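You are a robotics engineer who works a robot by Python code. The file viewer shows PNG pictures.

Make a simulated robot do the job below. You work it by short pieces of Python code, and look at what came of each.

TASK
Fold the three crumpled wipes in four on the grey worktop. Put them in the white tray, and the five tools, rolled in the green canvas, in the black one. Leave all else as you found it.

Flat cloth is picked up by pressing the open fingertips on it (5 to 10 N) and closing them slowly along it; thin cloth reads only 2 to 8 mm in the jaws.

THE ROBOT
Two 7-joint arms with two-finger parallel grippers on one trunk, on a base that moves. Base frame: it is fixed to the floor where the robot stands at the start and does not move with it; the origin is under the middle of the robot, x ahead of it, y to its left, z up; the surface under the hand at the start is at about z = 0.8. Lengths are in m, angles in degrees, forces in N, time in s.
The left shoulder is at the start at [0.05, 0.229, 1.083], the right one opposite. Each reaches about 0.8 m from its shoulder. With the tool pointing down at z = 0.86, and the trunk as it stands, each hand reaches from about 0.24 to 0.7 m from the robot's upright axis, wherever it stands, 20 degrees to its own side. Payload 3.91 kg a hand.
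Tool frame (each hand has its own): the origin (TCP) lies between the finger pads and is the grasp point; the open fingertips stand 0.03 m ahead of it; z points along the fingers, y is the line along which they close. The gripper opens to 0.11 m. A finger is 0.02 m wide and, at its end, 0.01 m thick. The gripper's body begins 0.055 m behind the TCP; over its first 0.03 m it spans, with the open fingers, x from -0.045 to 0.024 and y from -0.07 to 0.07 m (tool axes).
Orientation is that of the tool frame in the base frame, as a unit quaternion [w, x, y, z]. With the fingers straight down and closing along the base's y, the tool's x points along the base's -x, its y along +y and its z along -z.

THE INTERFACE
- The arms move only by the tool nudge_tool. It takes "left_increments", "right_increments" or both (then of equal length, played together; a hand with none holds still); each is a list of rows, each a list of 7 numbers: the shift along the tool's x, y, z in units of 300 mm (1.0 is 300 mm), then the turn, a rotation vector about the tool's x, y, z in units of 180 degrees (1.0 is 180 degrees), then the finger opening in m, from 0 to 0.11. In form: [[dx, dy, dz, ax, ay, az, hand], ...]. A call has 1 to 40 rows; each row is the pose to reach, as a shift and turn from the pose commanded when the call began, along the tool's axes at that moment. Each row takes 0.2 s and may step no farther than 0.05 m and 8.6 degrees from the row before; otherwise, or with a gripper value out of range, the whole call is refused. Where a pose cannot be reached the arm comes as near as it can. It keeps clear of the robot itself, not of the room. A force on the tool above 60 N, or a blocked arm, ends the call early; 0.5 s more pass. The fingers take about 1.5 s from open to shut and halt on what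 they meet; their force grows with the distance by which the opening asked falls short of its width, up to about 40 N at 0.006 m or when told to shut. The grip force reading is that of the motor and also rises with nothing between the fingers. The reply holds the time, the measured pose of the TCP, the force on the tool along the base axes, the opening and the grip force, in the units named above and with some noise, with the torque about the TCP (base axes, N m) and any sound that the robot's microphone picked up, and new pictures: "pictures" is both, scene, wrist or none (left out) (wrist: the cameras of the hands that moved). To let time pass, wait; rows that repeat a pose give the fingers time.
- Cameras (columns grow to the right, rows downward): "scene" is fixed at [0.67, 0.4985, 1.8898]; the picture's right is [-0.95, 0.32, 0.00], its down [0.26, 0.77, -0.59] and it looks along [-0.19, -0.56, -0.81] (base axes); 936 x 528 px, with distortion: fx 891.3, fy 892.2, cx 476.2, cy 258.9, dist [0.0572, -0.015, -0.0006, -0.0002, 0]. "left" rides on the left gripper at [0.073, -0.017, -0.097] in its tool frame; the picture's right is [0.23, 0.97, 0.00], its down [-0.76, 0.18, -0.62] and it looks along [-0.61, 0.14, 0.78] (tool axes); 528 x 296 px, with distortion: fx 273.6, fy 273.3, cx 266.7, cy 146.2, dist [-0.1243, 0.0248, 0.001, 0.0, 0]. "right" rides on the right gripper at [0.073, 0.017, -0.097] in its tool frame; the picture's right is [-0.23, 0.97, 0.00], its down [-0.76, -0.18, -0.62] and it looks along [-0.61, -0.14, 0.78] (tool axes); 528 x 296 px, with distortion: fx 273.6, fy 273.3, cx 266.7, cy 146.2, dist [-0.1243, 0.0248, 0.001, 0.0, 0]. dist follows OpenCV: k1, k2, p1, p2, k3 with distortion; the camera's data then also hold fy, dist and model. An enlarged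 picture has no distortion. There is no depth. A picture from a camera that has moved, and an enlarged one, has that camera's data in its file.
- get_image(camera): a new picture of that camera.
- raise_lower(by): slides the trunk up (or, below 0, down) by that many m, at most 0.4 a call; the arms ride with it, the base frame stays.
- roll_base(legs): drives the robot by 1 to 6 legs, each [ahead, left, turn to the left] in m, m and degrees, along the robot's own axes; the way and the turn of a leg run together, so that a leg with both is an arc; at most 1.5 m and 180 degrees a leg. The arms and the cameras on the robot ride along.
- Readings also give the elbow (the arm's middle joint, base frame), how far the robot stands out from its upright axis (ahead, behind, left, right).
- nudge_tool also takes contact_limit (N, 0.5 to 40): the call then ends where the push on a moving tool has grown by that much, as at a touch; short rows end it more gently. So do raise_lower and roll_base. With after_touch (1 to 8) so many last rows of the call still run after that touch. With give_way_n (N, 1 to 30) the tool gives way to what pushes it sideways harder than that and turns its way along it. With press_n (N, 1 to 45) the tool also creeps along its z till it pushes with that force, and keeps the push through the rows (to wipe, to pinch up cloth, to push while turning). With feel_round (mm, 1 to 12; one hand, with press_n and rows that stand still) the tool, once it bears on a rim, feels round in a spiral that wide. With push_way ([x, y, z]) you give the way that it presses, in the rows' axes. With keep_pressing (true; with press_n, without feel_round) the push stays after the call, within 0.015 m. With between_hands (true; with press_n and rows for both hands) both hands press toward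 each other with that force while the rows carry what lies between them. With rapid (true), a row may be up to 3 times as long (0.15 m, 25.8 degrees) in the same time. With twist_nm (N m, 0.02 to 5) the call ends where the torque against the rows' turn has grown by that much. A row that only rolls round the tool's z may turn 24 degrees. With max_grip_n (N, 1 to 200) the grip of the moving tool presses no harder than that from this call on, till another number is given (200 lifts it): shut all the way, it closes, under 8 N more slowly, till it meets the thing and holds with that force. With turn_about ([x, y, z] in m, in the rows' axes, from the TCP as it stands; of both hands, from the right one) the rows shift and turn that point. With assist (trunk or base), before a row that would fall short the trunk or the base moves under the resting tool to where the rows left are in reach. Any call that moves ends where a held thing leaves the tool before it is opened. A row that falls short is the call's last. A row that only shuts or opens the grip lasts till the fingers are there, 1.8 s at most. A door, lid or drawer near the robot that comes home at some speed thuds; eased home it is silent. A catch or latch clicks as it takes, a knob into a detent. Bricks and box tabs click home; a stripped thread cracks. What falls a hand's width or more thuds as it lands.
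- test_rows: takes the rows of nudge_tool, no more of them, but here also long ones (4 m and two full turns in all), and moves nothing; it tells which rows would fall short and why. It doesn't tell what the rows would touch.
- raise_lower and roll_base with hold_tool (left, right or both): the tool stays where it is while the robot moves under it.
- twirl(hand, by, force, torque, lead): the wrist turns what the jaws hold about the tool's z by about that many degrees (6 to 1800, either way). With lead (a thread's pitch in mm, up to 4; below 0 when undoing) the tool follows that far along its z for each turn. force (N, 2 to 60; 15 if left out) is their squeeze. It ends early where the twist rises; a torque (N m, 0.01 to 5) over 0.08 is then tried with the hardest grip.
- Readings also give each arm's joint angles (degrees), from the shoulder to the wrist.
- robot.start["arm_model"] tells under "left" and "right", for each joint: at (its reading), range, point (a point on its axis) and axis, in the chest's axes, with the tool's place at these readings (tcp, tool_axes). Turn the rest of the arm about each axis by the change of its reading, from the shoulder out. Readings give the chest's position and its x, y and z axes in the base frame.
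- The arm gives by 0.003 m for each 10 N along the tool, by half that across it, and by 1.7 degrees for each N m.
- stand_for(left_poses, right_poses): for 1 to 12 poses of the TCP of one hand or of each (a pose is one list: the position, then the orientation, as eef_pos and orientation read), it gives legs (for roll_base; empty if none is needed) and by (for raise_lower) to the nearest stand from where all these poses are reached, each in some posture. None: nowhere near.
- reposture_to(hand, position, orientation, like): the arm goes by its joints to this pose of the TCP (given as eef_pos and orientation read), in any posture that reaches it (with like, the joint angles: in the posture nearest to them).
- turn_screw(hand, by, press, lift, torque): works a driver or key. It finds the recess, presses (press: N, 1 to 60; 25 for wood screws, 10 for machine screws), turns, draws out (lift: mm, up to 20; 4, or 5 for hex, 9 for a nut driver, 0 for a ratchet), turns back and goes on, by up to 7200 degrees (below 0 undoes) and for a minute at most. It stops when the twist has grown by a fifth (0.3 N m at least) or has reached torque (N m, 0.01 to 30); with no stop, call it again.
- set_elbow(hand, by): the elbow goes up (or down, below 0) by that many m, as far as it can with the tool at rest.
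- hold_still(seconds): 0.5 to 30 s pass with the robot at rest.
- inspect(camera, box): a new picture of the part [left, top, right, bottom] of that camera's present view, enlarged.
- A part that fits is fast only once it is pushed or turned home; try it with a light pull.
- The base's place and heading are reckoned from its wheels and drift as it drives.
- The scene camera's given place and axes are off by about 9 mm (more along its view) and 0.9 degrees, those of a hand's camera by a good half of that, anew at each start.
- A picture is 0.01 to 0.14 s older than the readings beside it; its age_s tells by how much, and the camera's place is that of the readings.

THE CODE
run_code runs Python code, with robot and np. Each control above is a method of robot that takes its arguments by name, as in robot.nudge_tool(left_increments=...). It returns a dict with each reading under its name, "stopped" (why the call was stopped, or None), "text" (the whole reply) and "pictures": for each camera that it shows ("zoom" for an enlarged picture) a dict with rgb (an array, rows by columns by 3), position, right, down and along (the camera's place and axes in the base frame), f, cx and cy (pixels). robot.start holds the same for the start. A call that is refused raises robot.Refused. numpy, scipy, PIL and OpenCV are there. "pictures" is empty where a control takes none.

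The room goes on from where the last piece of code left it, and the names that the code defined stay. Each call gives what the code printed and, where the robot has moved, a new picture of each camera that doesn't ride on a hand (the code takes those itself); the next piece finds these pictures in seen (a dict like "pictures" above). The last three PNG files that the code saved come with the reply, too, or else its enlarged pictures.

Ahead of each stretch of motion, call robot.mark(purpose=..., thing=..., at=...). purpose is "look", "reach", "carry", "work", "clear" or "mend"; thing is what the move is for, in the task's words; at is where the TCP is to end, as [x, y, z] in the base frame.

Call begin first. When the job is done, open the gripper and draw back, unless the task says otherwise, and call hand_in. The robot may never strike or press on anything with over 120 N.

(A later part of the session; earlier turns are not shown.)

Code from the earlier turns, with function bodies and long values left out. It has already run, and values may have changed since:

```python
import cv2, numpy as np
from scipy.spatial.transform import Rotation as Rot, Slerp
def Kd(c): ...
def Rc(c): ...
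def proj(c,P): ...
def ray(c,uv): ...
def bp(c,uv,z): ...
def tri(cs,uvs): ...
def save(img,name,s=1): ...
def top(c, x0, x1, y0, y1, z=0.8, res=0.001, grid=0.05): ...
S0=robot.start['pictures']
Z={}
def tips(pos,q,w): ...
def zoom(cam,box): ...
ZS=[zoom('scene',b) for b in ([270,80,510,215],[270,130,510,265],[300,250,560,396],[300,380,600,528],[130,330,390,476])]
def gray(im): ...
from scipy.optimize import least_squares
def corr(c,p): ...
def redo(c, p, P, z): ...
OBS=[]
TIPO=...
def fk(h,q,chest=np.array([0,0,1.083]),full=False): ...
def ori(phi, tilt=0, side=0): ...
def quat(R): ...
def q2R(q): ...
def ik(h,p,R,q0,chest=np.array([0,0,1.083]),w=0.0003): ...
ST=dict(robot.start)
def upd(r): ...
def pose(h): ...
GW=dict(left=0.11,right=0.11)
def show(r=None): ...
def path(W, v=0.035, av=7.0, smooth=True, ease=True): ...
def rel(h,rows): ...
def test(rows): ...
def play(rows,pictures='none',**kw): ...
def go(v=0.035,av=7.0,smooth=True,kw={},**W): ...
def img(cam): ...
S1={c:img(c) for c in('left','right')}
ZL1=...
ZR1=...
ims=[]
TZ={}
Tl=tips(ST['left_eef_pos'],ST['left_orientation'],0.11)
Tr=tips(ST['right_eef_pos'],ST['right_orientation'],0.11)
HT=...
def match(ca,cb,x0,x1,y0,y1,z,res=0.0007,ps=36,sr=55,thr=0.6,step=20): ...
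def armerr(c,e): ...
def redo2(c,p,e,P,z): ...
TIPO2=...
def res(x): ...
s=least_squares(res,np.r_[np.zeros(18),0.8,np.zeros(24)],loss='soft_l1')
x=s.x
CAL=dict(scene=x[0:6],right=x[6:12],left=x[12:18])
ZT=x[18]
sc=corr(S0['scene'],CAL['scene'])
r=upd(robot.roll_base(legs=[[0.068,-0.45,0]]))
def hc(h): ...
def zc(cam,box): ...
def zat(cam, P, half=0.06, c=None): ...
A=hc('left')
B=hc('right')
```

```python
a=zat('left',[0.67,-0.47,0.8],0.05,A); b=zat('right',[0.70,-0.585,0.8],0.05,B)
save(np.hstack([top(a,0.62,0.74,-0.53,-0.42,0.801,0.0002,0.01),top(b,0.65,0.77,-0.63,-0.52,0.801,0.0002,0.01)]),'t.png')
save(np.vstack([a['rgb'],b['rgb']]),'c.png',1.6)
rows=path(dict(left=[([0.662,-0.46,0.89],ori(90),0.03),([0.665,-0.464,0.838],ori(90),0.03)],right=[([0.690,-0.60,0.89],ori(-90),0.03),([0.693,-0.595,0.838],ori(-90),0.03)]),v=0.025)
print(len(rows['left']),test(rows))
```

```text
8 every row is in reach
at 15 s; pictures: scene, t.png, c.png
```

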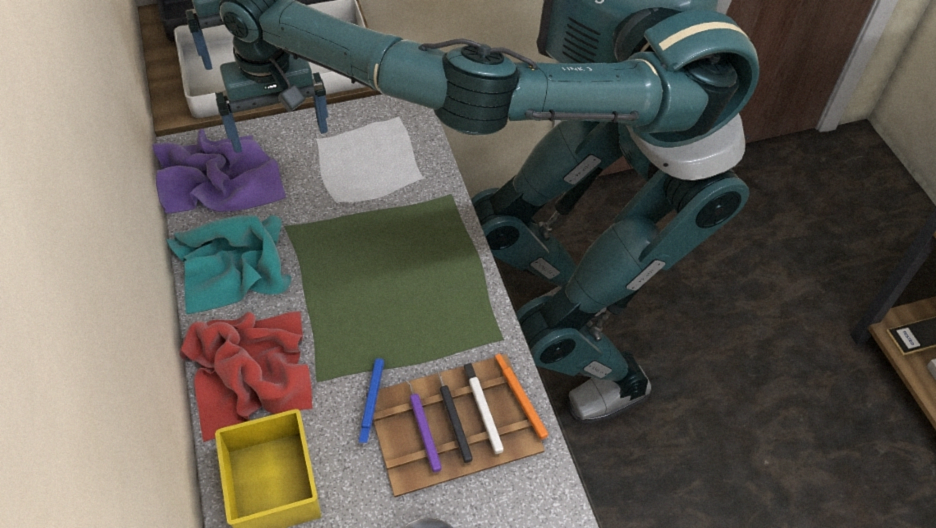

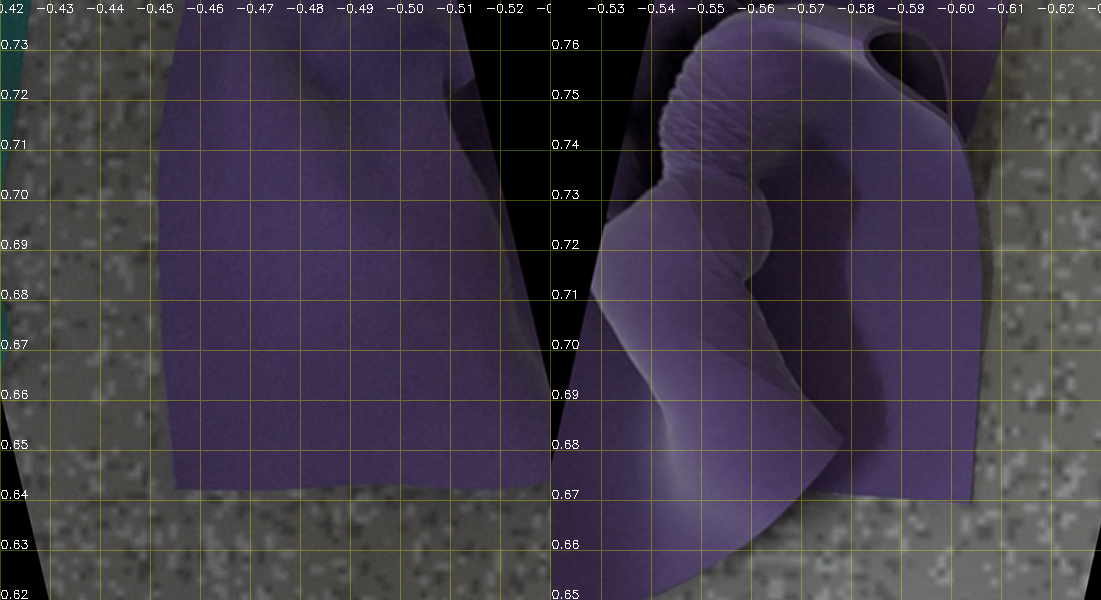

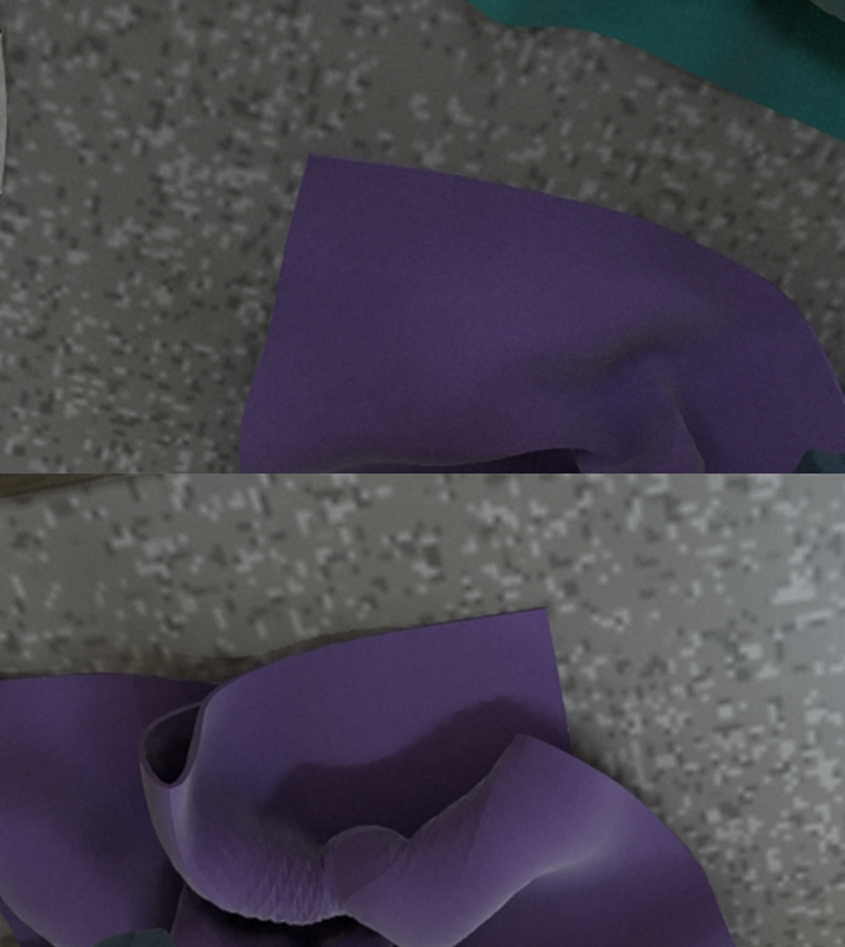

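```python
robot.mark(purpose='reach',thing='purple wipe',at=[0.665,-0.464,0.838])
r=go(v=0.025,left=[([0.662,-0.46,0.89],ori(90),0.04),([0.666,-0.464,0.838],ori(90),0.03)],right=[([0.690,-0.60,0.89],ori(-90),0.04),([0.694,-0.596,0.838],ori(-90),0.03)])
def foot(h,c,z=0.801):
    im=c['rgb'].copy(); T=tips(ST[h+'_eef_pos'],ST[h+'_orientation'],ST[h+'_grip_width']); T[:,2]=z
    uv=proj(c,T)
    for k in(0,4): cv2.polylines(im,[np.int32(uv[k:k+4])],True,(255,255,0),1)
    return im
def both(name='c.png',s=2,f=False):
    global A,B
    A=hc('left');B=hc('right')
    save(np.vstack([foot('left',A),foot('right',B)] if f else [A['rgb'],B['rgb']]),name,s)
both(f=True)
```

```text
TXT ["left joints allow a turn about the tool's z of: [300.0, -40.0]", "right joints allow a turn about the tool's z of: [60.0, -290.0]"]
left [ 0.6658 -0.4631  0.8378] z [-0. -0. -1.] phi 90 w 0.0302 gf 0.1 F [-0.2, -0.2, 0.3] elb [0.4248, -0.2889, 1.0769] q [90.1, -8.8, -109.9, 32.6, -72.8, 79.4, 129.4]
right [ 0.6939 -0.595   0.8378] z [ 0. -0. -1.] phi -90 w 0.0304 gf 0.1 F [-0.1, 0.1, 0.0] elb [0.4331, -0.719, 1.1098] q [97.0, 10.0, -124.7, 45.3, -60.5, 72.3, 118.9]
t 17.4 base [0.0741, -0.4575, 0.6] out [0.68, 0.3, 0.3, 0.34] chest [0.0732, -0.4553, 1.0831]
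at 17 s; pictures: scene, c.png
```

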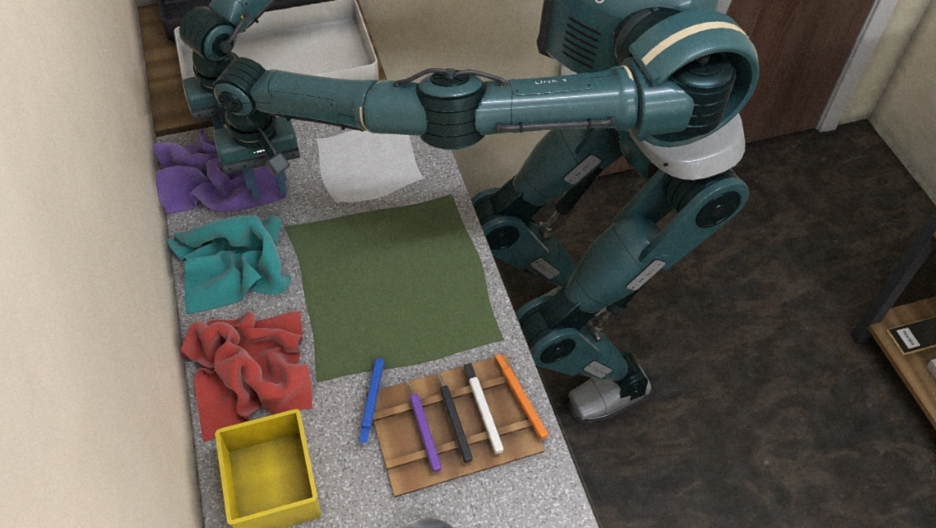

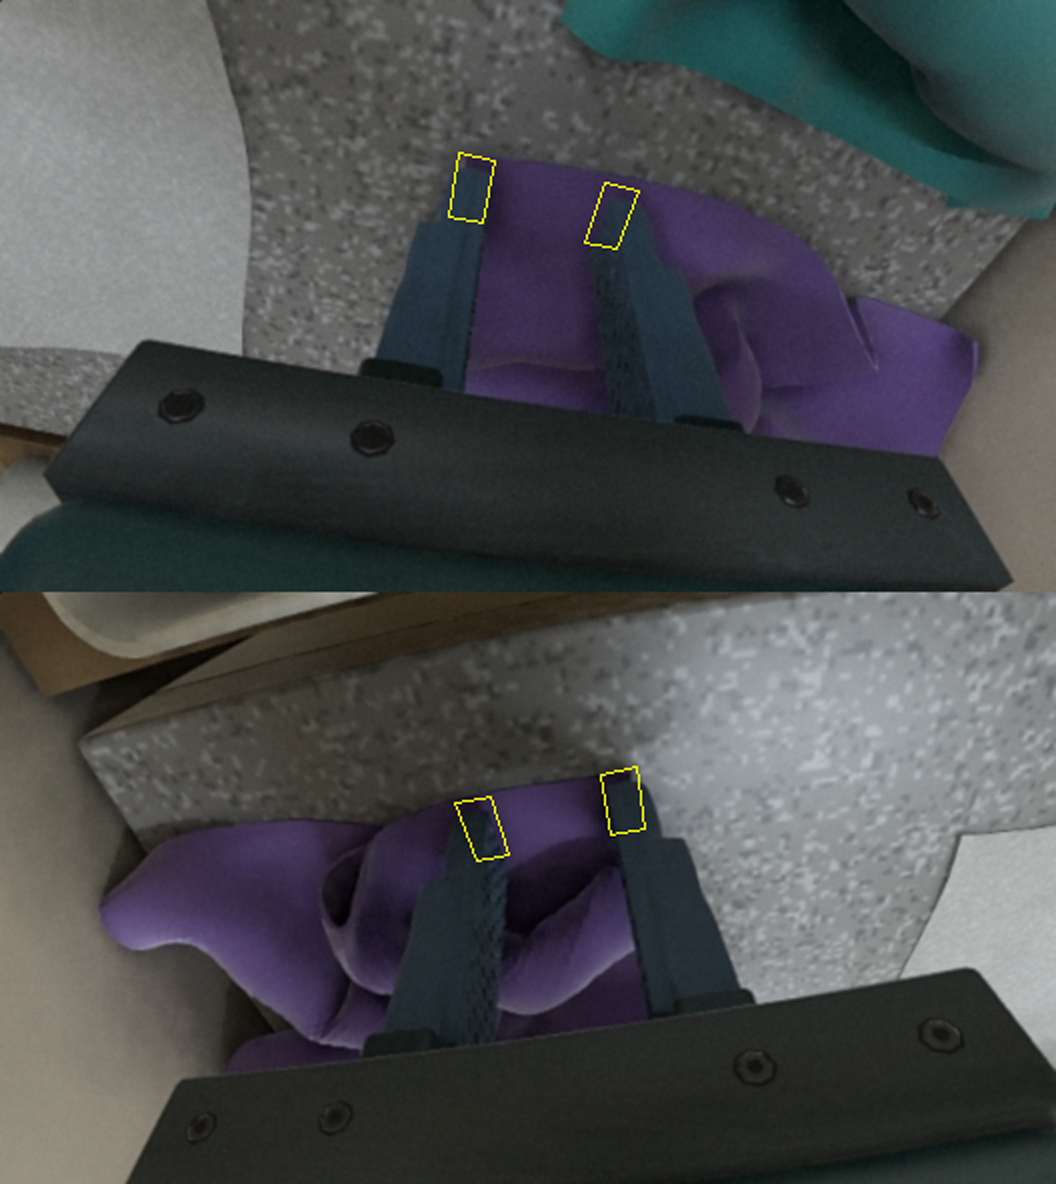

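```python
def pinch(hs,f=7,nw=6,step=0.004,d=None):
    a={}
    w0=max(GW[h] for h in hs); n=int(np.ceil(w0/step))
    for h in hs:
        dd=np.zeros(3) if d is None or h not in d else pose(h)[1].T@np.array(d[h])/0.3
        a[h+'_increments']=[[0,0,0,0,0,0,GW[h]]]*nw+[[*map(float,dd*(i+1)/n),0,0,0,float(GW[h]*(1-(i+1)/n))] for i in range(n)]+[[*map(float,dd),0,0,0,0.0]]
    r=upd(robot.nudge_tool(pictures='none',press_n=f,**a))
    for h in hs: GW[h]=0.0
    show(r); return r
robot.mark(purpose='reach',thing='purple wipe',at=[0.666,-0.464,0.83])
r=pinch(['left','right'])
a=zc('left',[190,40,370,140]);b=zc('right',[190,60,370,160])
save(np.vstack([a['rgb'],b['rgb']]),'c.png',1.8)
```

```text
TXT ["left joints allow a turn about the tool's z of: [300.0, -40.0]", "right joints allow a turn about the tool's z of: [60.0, -290.0]"]
left [ 0.6652 -0.4634  0.8269] z [ 0.01 -0.   -1.  ] phi 90 w 0.002 gf 12.6 F [0.2, -0.2, 6.8] elb [0.425, -0.2899, 1.071] q [88.9, -9.0, -110.3, 32.4, -73.4, 78.1, 129.7]
right [ 0.6942 -0.595   0.8348] z [ 0. -0. -1.] phi -90 w 0.0 gf 31.3 F [0.3, -0.9, 7.1] elb [0.4329, -0.719, 1.1069] q [96.4, 9.9, -124.5, 44.8, -60.8, 72.0, 118.9]
t 31.4 base [0.0741, -0.4575, 0.6] out [0.68, 0.3, 0.3, 0.34] chest [0.0721, -0.4554, 1.0831]
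at 31 s; pictures: scene, c.png
```

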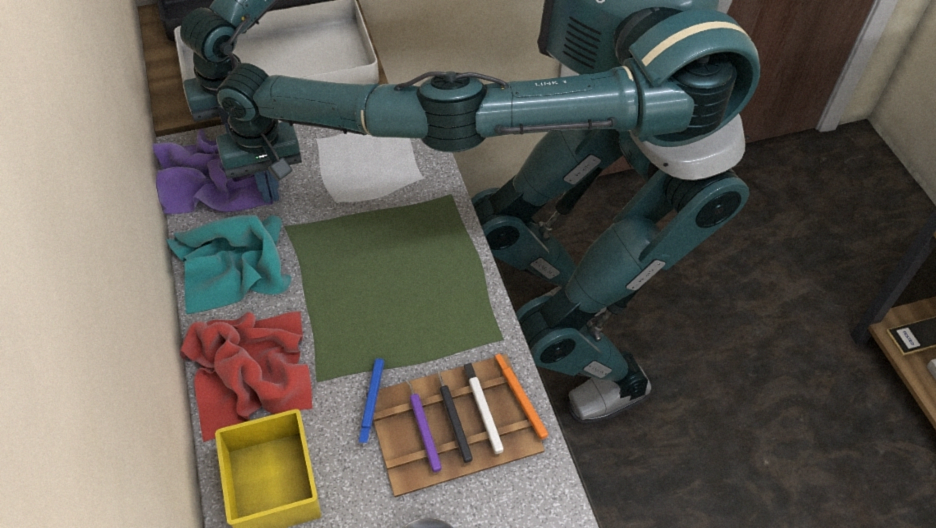

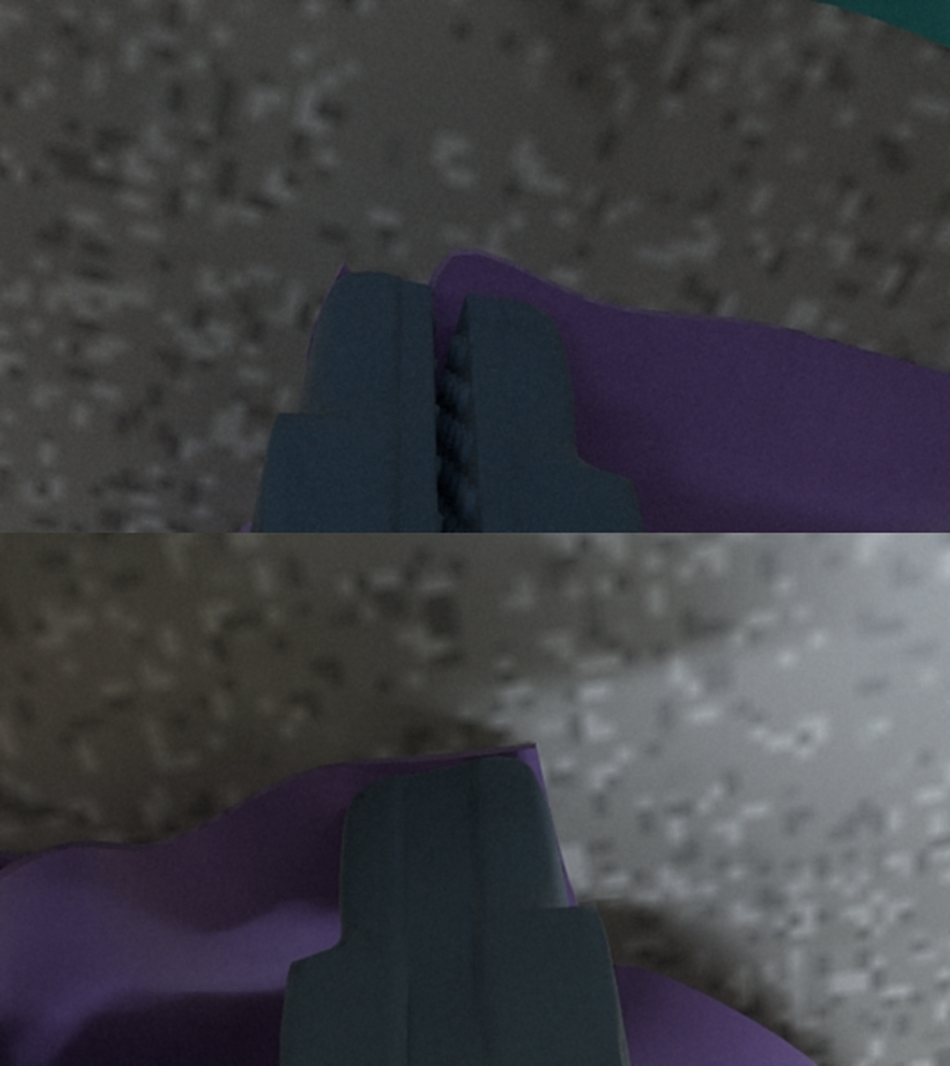

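```python
both()
a=zc('left',[240,60,310,100]);b=zc('right',[230,70,330,126])
save(np.clip(np.vstack([a['rgb'],b['rgb']])*1.6,0,255).astype(np.uint8),'d.png',1.5)
z=zc('scene',[150,110,330,220]); save(z['rgb'],'e.png')
```

```text
at 31 s; pictures: c.png, d.png, e.png
```

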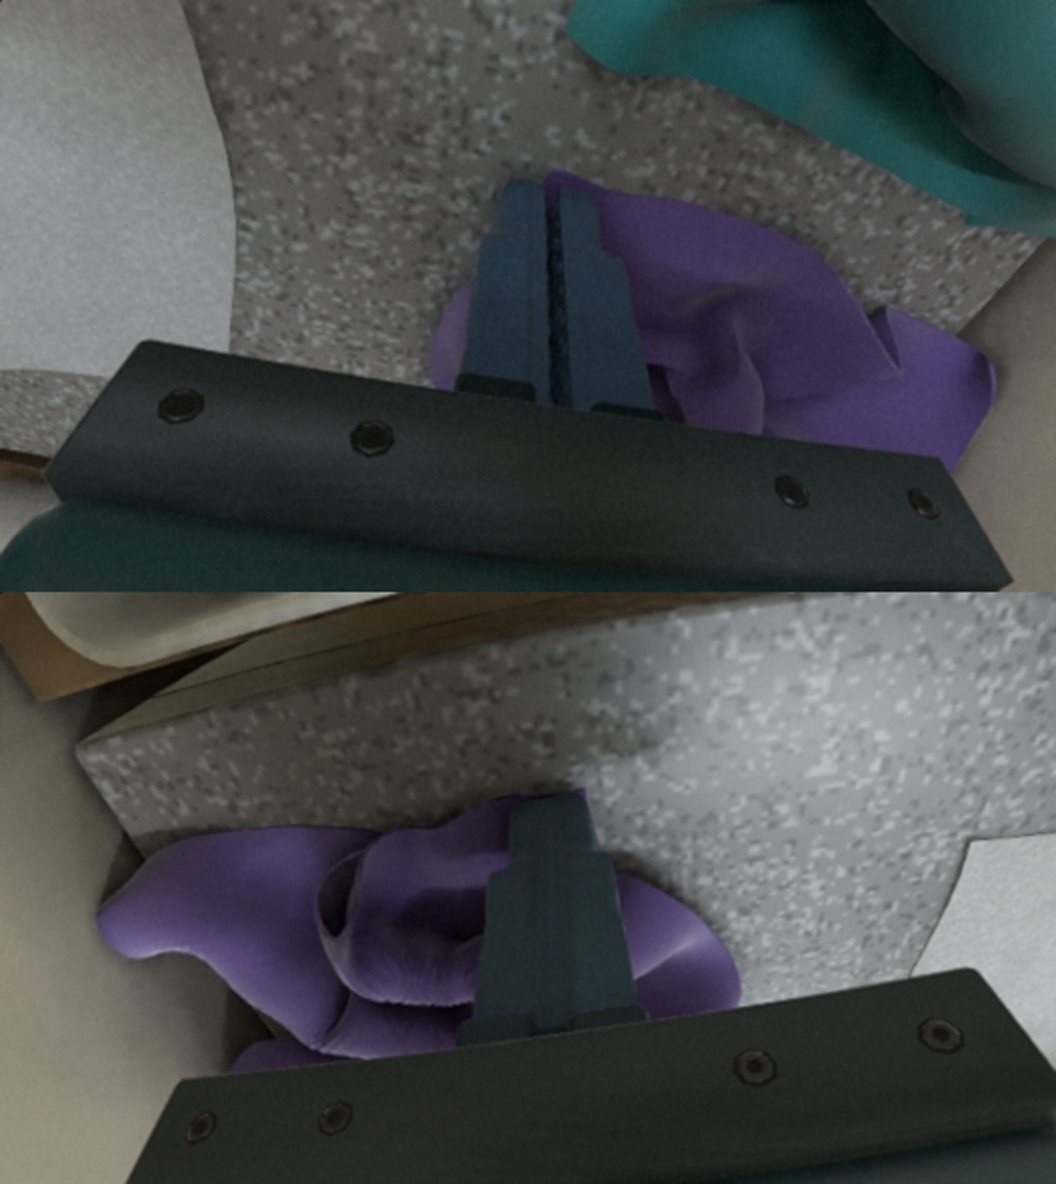

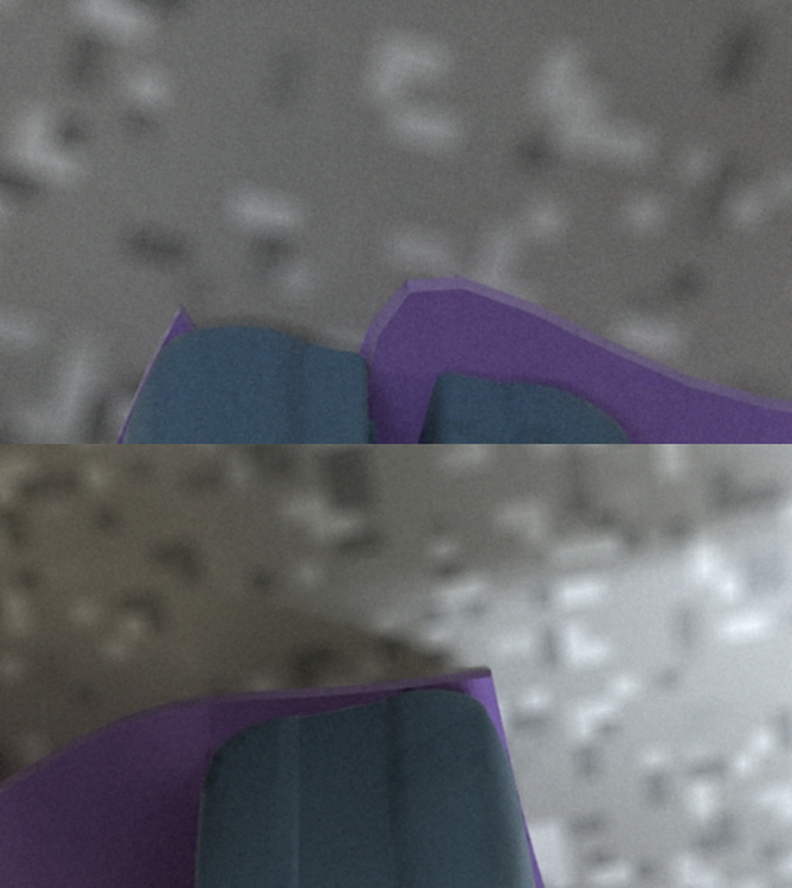

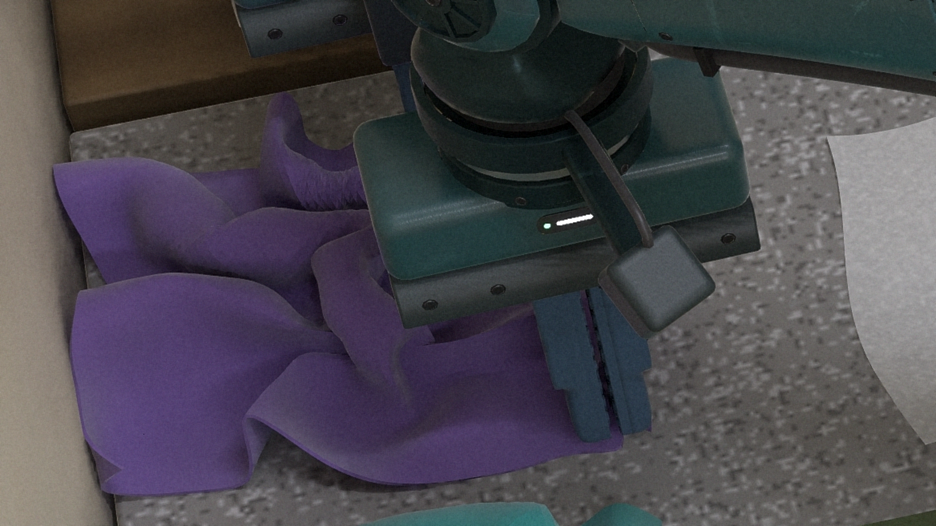

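```python
print(ST['left_ft_torque'],ST['right_ft_torque'])
robot.mark(purpose='mend',thing='purple wipe',at=[0.694,-0.595,0.834])
r=upd(robot.nudge_tool(right_increments=[[0,0,0,0,0,0,0.015],[0,0,0,0,0,0,0.032]]+[[0,0,0,0,0,0,0.032]]*3,press_n=8,pictures='none')); GW['right']=0.032
show(r); print(ST['left_ft_torque'],ST['right_ft_torque'],pose('left')[1][:,2],pose('right')[1][:,2])
b=zc('right',[190,60,370,160]); save(np.clip(b['rgb']*1.5,0,255).astype(np.uint8),'c.png',1.8)
```

```text
[-0.04, -0.02, 0.01] [0.01, -0.03, 0.01]
TXT ["right joints allow a turn about the tool's z of: [60.0, -290.0]"]
left [ 0.6651 -0.4634  0.8269] z [ 0.01 -0.   -1.  ] phi 90 w 0.002 gf 12.2 F [0.4, 0.1, 6.9] elb [0.425, -0.2899, 1.071] q [88.9, -9.0, -110.3, 32.4, -73.4, 78.1, 129.7]
right [ 0.6949 -0.5955  0.8347] z [ 0. -0. -1.] phi -90 w 0.031 gf 0.1 F [1.0, -0.5, 8.5] elb [0.4329, -0.7169, 1.1061] q [96.3, 9.7, -124.5, 44.3, -60.7, 72.2, 118.8]
t 33.0 base [0.074, -0.4575, 0.6] out [0.68, 0.3, 0.3, 0.34] chest [0.072, -0.4554, 1.0831]
[-0.09, 0.0, 0.01] [0.04, 0.05, 0.01] [ 0.0057 -0.0028 -1.    ] [ 0.0042 -0.0014 -1.    ]
at 33 s; pictures: scene, c.png
```

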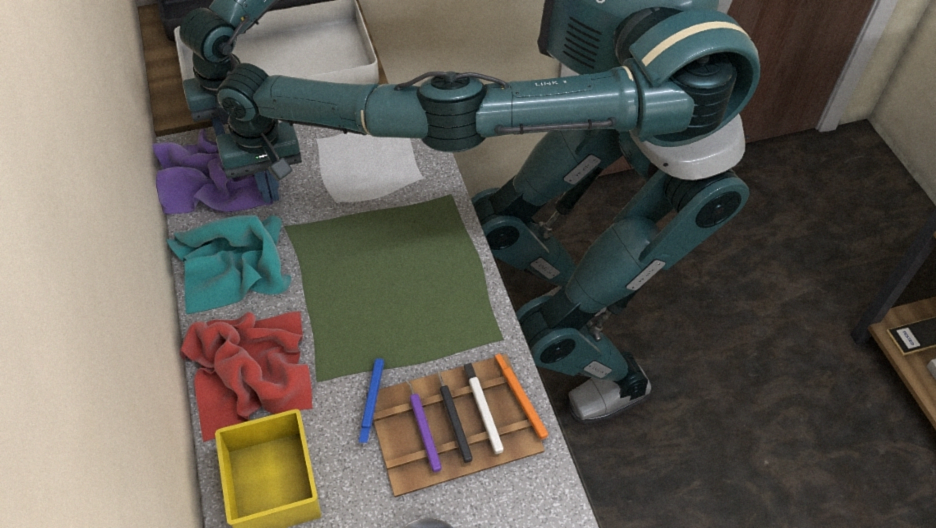

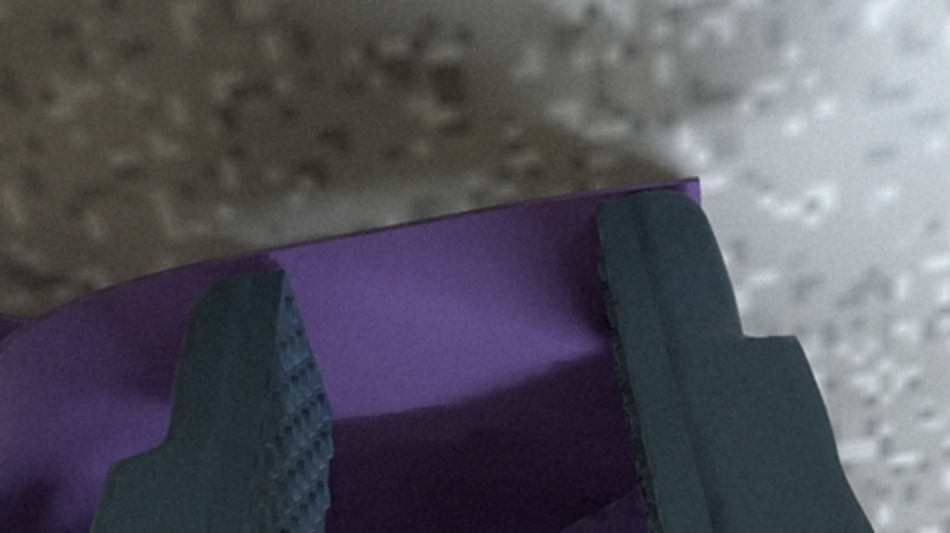

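```python
def rowrel(h,dp=(0,0,0),rv=(0,0,0),w=None):
    R=pose(h)[1]; return [float(a) for a in np.r_[R.T@np.array(dp)/0.3,R.T@np.array(rv)/180,GW[h] if w is None else w]]
def share(h):
    F=np.array(ST[h+'_wrist_force']);T=np.array(ST[h+'_ft_torque'])
    return np.array([(-0.03*F[0]-T[1])/F[2],(T[0]-0.03*F[1])/F[2]])
r=upd(robot.nudge_tool(right_increments=[rowrel('right',rv=(0,0.6,0))]*4,press_n=10,pictures='none'))
print(ST['right_wrist_force'],ST['right_ft_torque'],share('right'),pose('right'))
```

```text
[-0.1, -0.9, 10.4] [0.02, -0.01, 0.02] [0.0013 0.0045] (array([ 0.6949, -0.5955,  0.8346]), array([[-0.0028, -1.    ,  0.    ],
       [-1.    ,  0.0028,  0.    ],
       [-0.    ,  0.    , -1.    ]]))
at 34 s; pictures: scene
```

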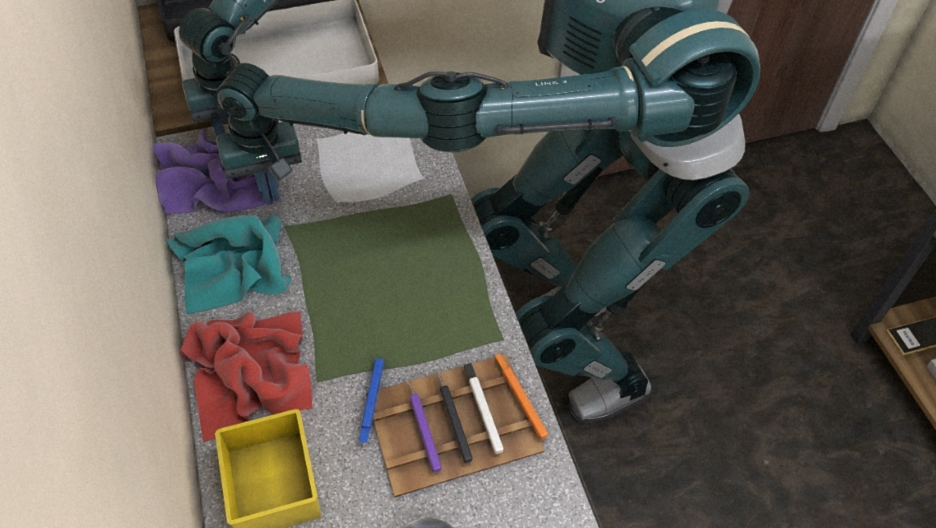

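```python
r=upd(robot.nudge_tool(right_increments=[rowrel('right',w=w) for w in(0.028,0.024,0.020,0.016)],press_n=10,pictures='none')); GW['right']=0.016
print(ST['t'],ST['right_wrist_force'],ST['right_ft_torque'],share('right'),pose('right')[0],ST['right_grip_width'])
b=zc('right',[190,60,370,160]); save(np.clip(b['rgb']*1.5,0,255).astype(np.uint8),'c.png',1.8)
```

```text
35.8 [-0.7, -0.9, 10.2] [0.01, -0.04, 0.0] [0.006  0.0036] [ 0.6947 -0.5954  0.8347] 0.0154
at 36 s; pictures: scene, c.png
```

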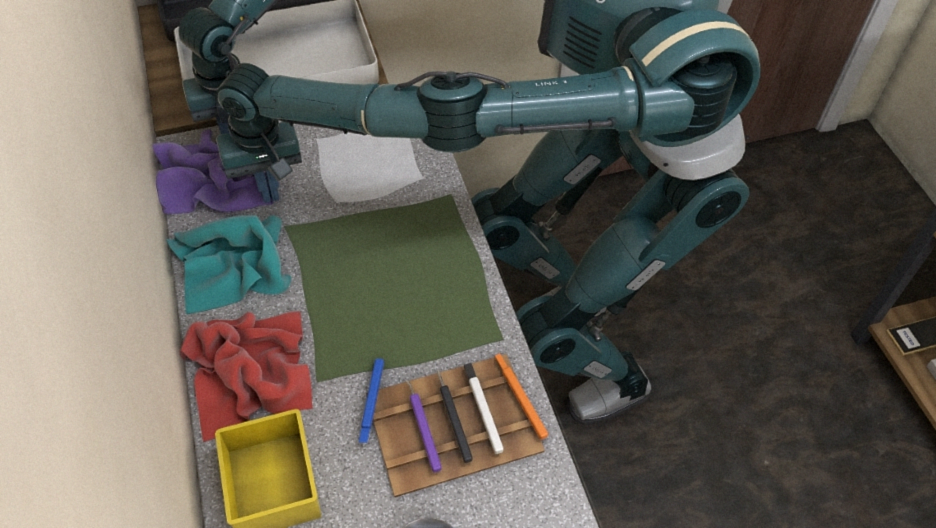

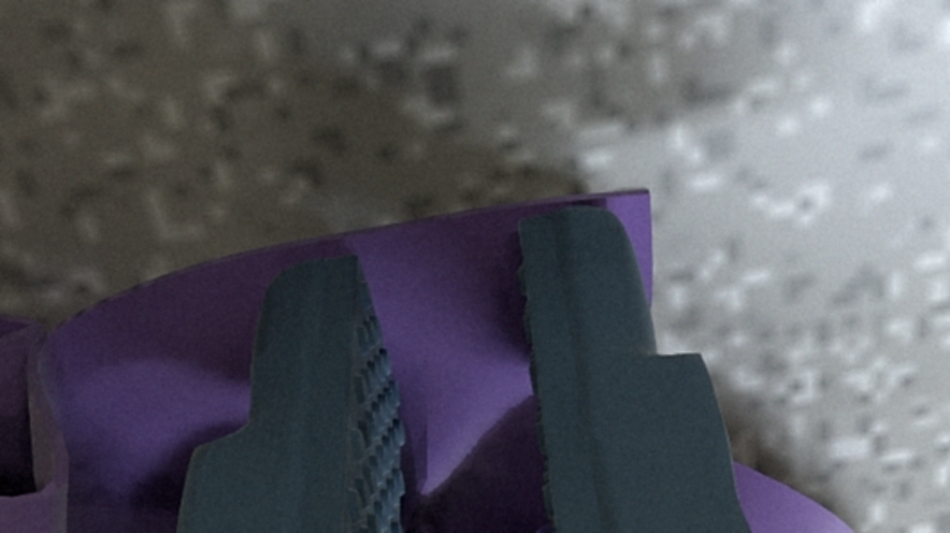

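```python
p,R=pose('right')
r=play(dict(right=[(p+[0,0,0.008],R,0.016),(p+[0.004,0,0.012],R,0.03),(p+[0.011,0,0.012],R,0.052),(p+[0.012,0,0.012],R,0.052)]))
show(r)
b=zc('right',[170,50,370,162]); save(np.clip(foot('right',b,0.8047)*1.5,0,255).astype(np.uint8),'c.png',1.8)
save(top(b,0.65,0.77,-0.63,-0.52,0.8047,0.0002,0.01),'t.png')
```

```text
TXT ["right joints allow a turn about the tool's z of: [60.0, -290.0]"]
left [ 0.6653 -0.4634  0.8269] z [ 0. -0. -1.] phi 90 w 0.002 gf 12.0 F [-0.4, 0.0, 7.3] elb [0.4251, -0.29, 1.071] q [89.0, -9.0, -110.3, 32.5, -73.4, 78.2, 129.7]
right [ 0.7054 -0.5958  0.8398] z [-0. -0. -1.] phi -90 w 0.0519 gf 0.1 F [-0.3, -0.1, 0.0] elb [0.4352, -0.7028, 1.098] q [94.7, 7.0, -123.5, 36.9, -60.0, 75.3, 114.8]
t 37.6 base [0.074, -0.4575, 0.6] out [0.69, 0.3, 0.3, 0.32] chest [0.0726, -0.4555, 1.0831]
at 38 s; pictures: scene, c.png, t.png
```

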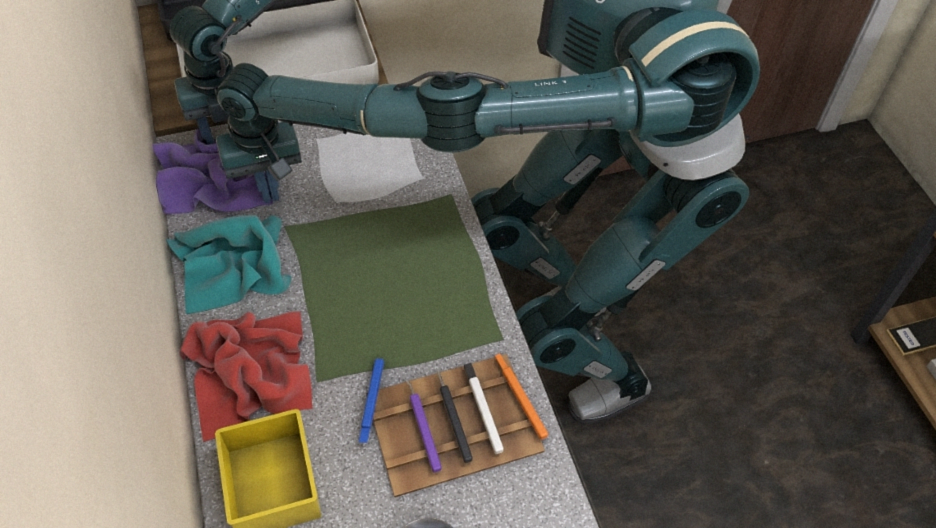

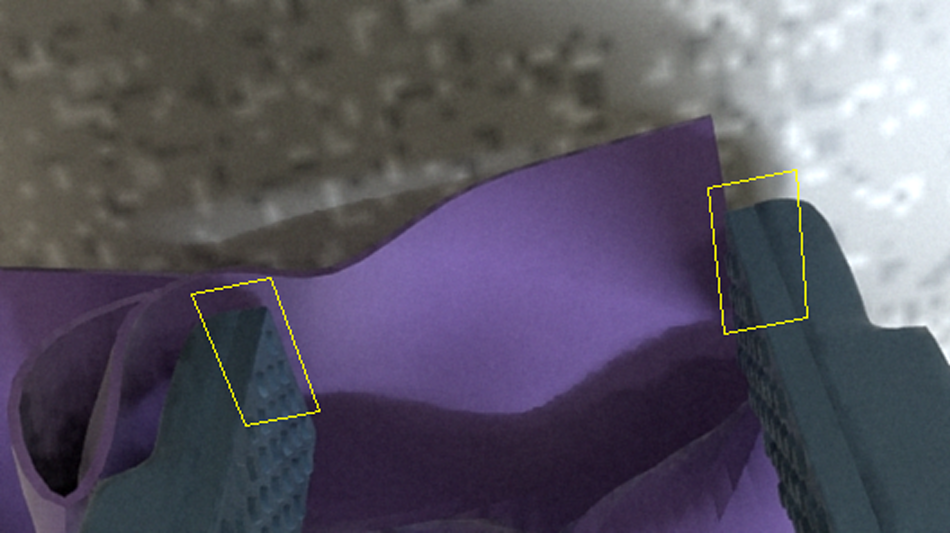

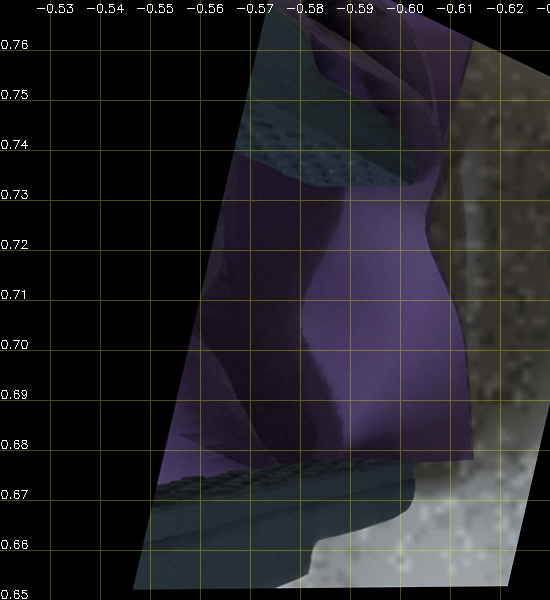

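```python
robot.mark(purpose='reach',thing='purple wipe',at=[0.71,-0.60,0.834])
d=(0.006,-0.005,-0.001)
rows=[rowrel('right',dp=(0.006,-0.005,0.002))]+[rowrel('right',dp=d)]*5+[rowrel('right',dp=d,w=w) for w in(0.047,0.042,0.037,0.032,0.027,0.022)]
r=upd(robot.nudge_tool(right_increments=rows,press_n=9,pictures='none')); GW['right']=0.022
print(ST['t'],ST['right_wrist_force'],ST['right_ft_torque'],share('right'),pose('right')[0],ST['right_grip_width'])
b=zc('right',[170,50,370,162]); save(np.clip(b['rgb']*1.5,0,255).astype(np.uint8),'c.png',1.8)
```

```text
41.5 [1.4, -0.1, 10.2] [-0.02, -0.27, 0.01] [ 0.0224 -0.0017] [ 0.7139 -0.6006  0.8353] 0.0197
at 41 s; pictures: scene, c.png
```

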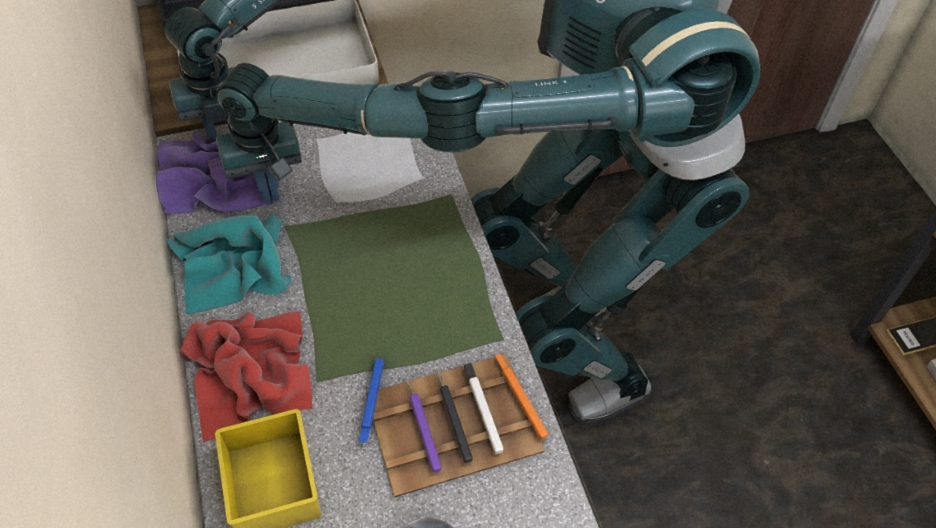

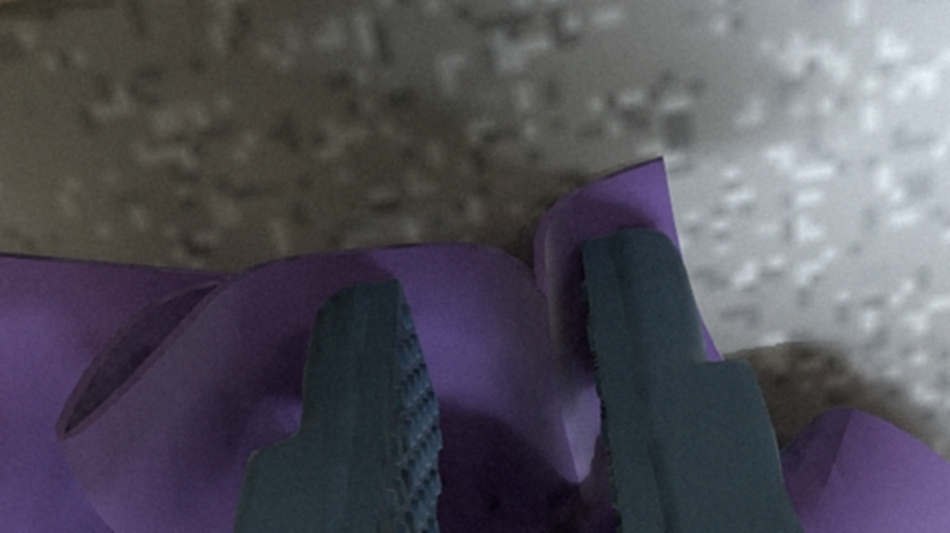

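```python
r=upd(robot.nudge_tool(right_increments=[rowrel('right',w=w) for w in(0.015,0.008,0.0,0.0)],press_n=7,pictures='none')); GW['right']=0.0
show(r)
pl,Rl=pose('left');pr,Rr=pose('right')
if ST['right_grip_width']>0.001:
    robot.mark(purpose='work',thing='purple wipe',at=[0.67,-0.455,0.87])
    r=go(v=0.015,left=[([0.668,-0.456,0.868],ori(90),0)],right=[([0.69,-0.604,0.876],ori(-90),0)])
both()
```

```text
TXT ["right joints allow a turn about the tool's z of: [60.0, -280.0]"]
left [ 0.665  -0.4633  0.8269] z [ 0.01 -0.   -1.  ] phi 90 w 0.002 gf 12.3 F [0.2, -0.1, 6.8] elb [0.425, -0.2901, 1.071] q [88.9, -9.0, -110.3, 32.4, -73.4, 78.2, 129.7]
right [ 0.7126 -0.6002  0.8347] z [-0.01  0.   -1.  ] phi -90 w 0.0023 gf 35.1 F [-1.1, -0.3, 7.0] elb [0.4349, -0.693, 1.0861] q [92.5, 5.2, -122.9, 30.9, -59.8, 76.5, 111.8]
t 43.5 base [0.074, -0.4575, 0.6] out [0.7, 0.3, 0.3, 0.31] chest [0.072, -0.4553, 1.0831]
TXT ["left joints allow a turn about the tool's z of: [300.0, -40.0]", "right joints allow a turn about the tool's z of: [60.0, -290.0]"]
left [ 0.6691 -0.4556  0.8649] z [-0.01  0.   -1.  ] phi 90 w 0.002 gf 11.8 F [0.0, 0.3, 0.7] elb [0.4259, -0.2831, 1.091] q [92.7, -7.6, -108.8, 33.4, -72.2, 82.1, 128.6]
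right [ 0.6899 -0.6052  0.8712] z [-0.01 -0.   -1.  ] phi -90 w 0.0023 gf 35.2 F [0.1, -0.2, -0.1] elb [0.428, -0.733, 1.129] q [100.7, 12.6, -123.3, 48.5, -60.7, 75.5, 119.4]
t 44.8 base [0.074, -0.4575, 0.6] out [0.67, 0.3, 0.3, 0.35] chest [0.073, -0.4554, 1.0832]
at 45 s; pictures: scene, c.png
```

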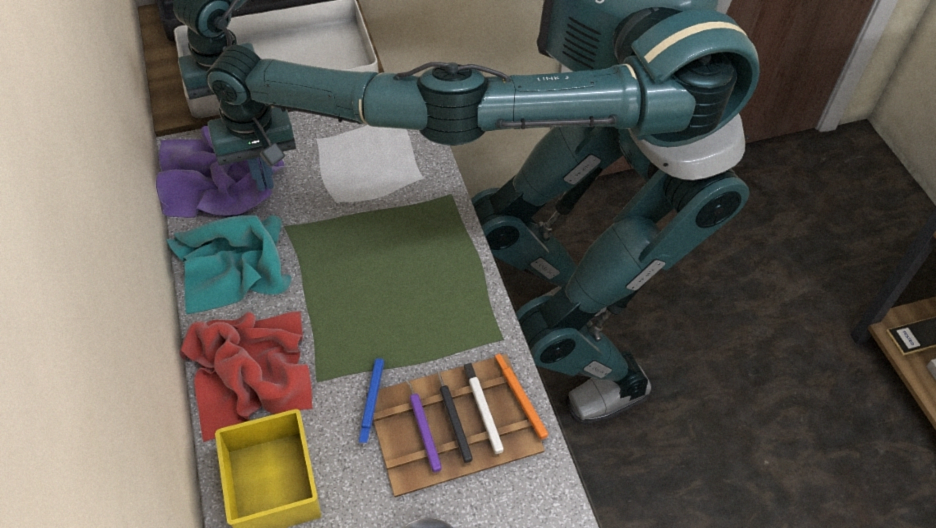

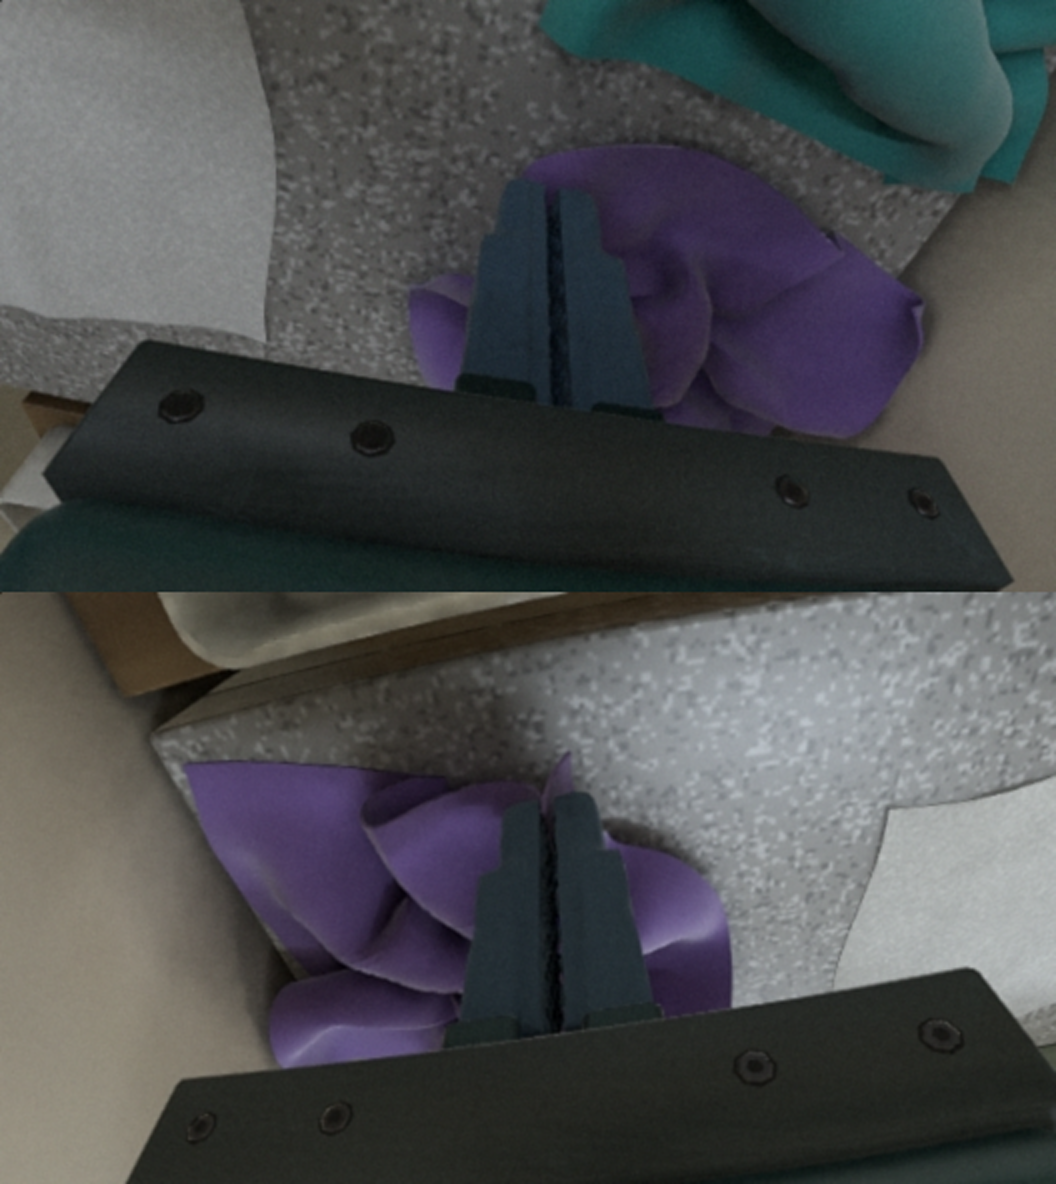

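```python
robot.mark(purpose='work',thing='purple wipe',at=[0.635,-0.425,1.09])
W=dict(left=[([0.665,-0.45,0.97],ori(90),0),([0.635,-0.425,1.09],ori(90),0)],right=[([0.668,-0.615,0.977],ori(-90),0),([0.635,-0.618,1.098],ori(-90),0)])
rows=path(W,v=0.022); print(test(rows))
r=play(rows); show(r)
both()
z=zc('scene',[130,0,450,240]); save(z['rgb'],'e.png')
```

```text
every row is in reach
TXT ["left joints allow a turn about the tool's z of: [300.0, -40.0]", "right joints allow a turn about the tool's z of: [60.0, -300.0]"]
left [ 0.6347 -0.4258  1.0896] z [-0. -0. -1.] phi 90 w 0.002 gf 12.0 F [-0.2, 0.5, 0.6] elb [0.4039, -0.2469, 1.21] q [114.9, -0.6, -100.6, 40.9, -65.5, 102.0, 131.6]
right [ 0.634  -0.6178  1.0983] z [ 0. -0. -1.] phi -90 w 0.0023 gf 34.7 F [0.0, -0.1, -0.3] elb [0.3771, -0.7678, 1.245] q [124.6, 19.4, -116.8, 58.4, -55.8, 96.0, 123.1]
t 47.9 base [0.0741, -0.4575, 0.6] out [0.62, 0.3, 0.3, 0.39] chest [0.0732, -0.4554, 1.0832]
at 50 s; pictures: scene, c.png, e.png
```

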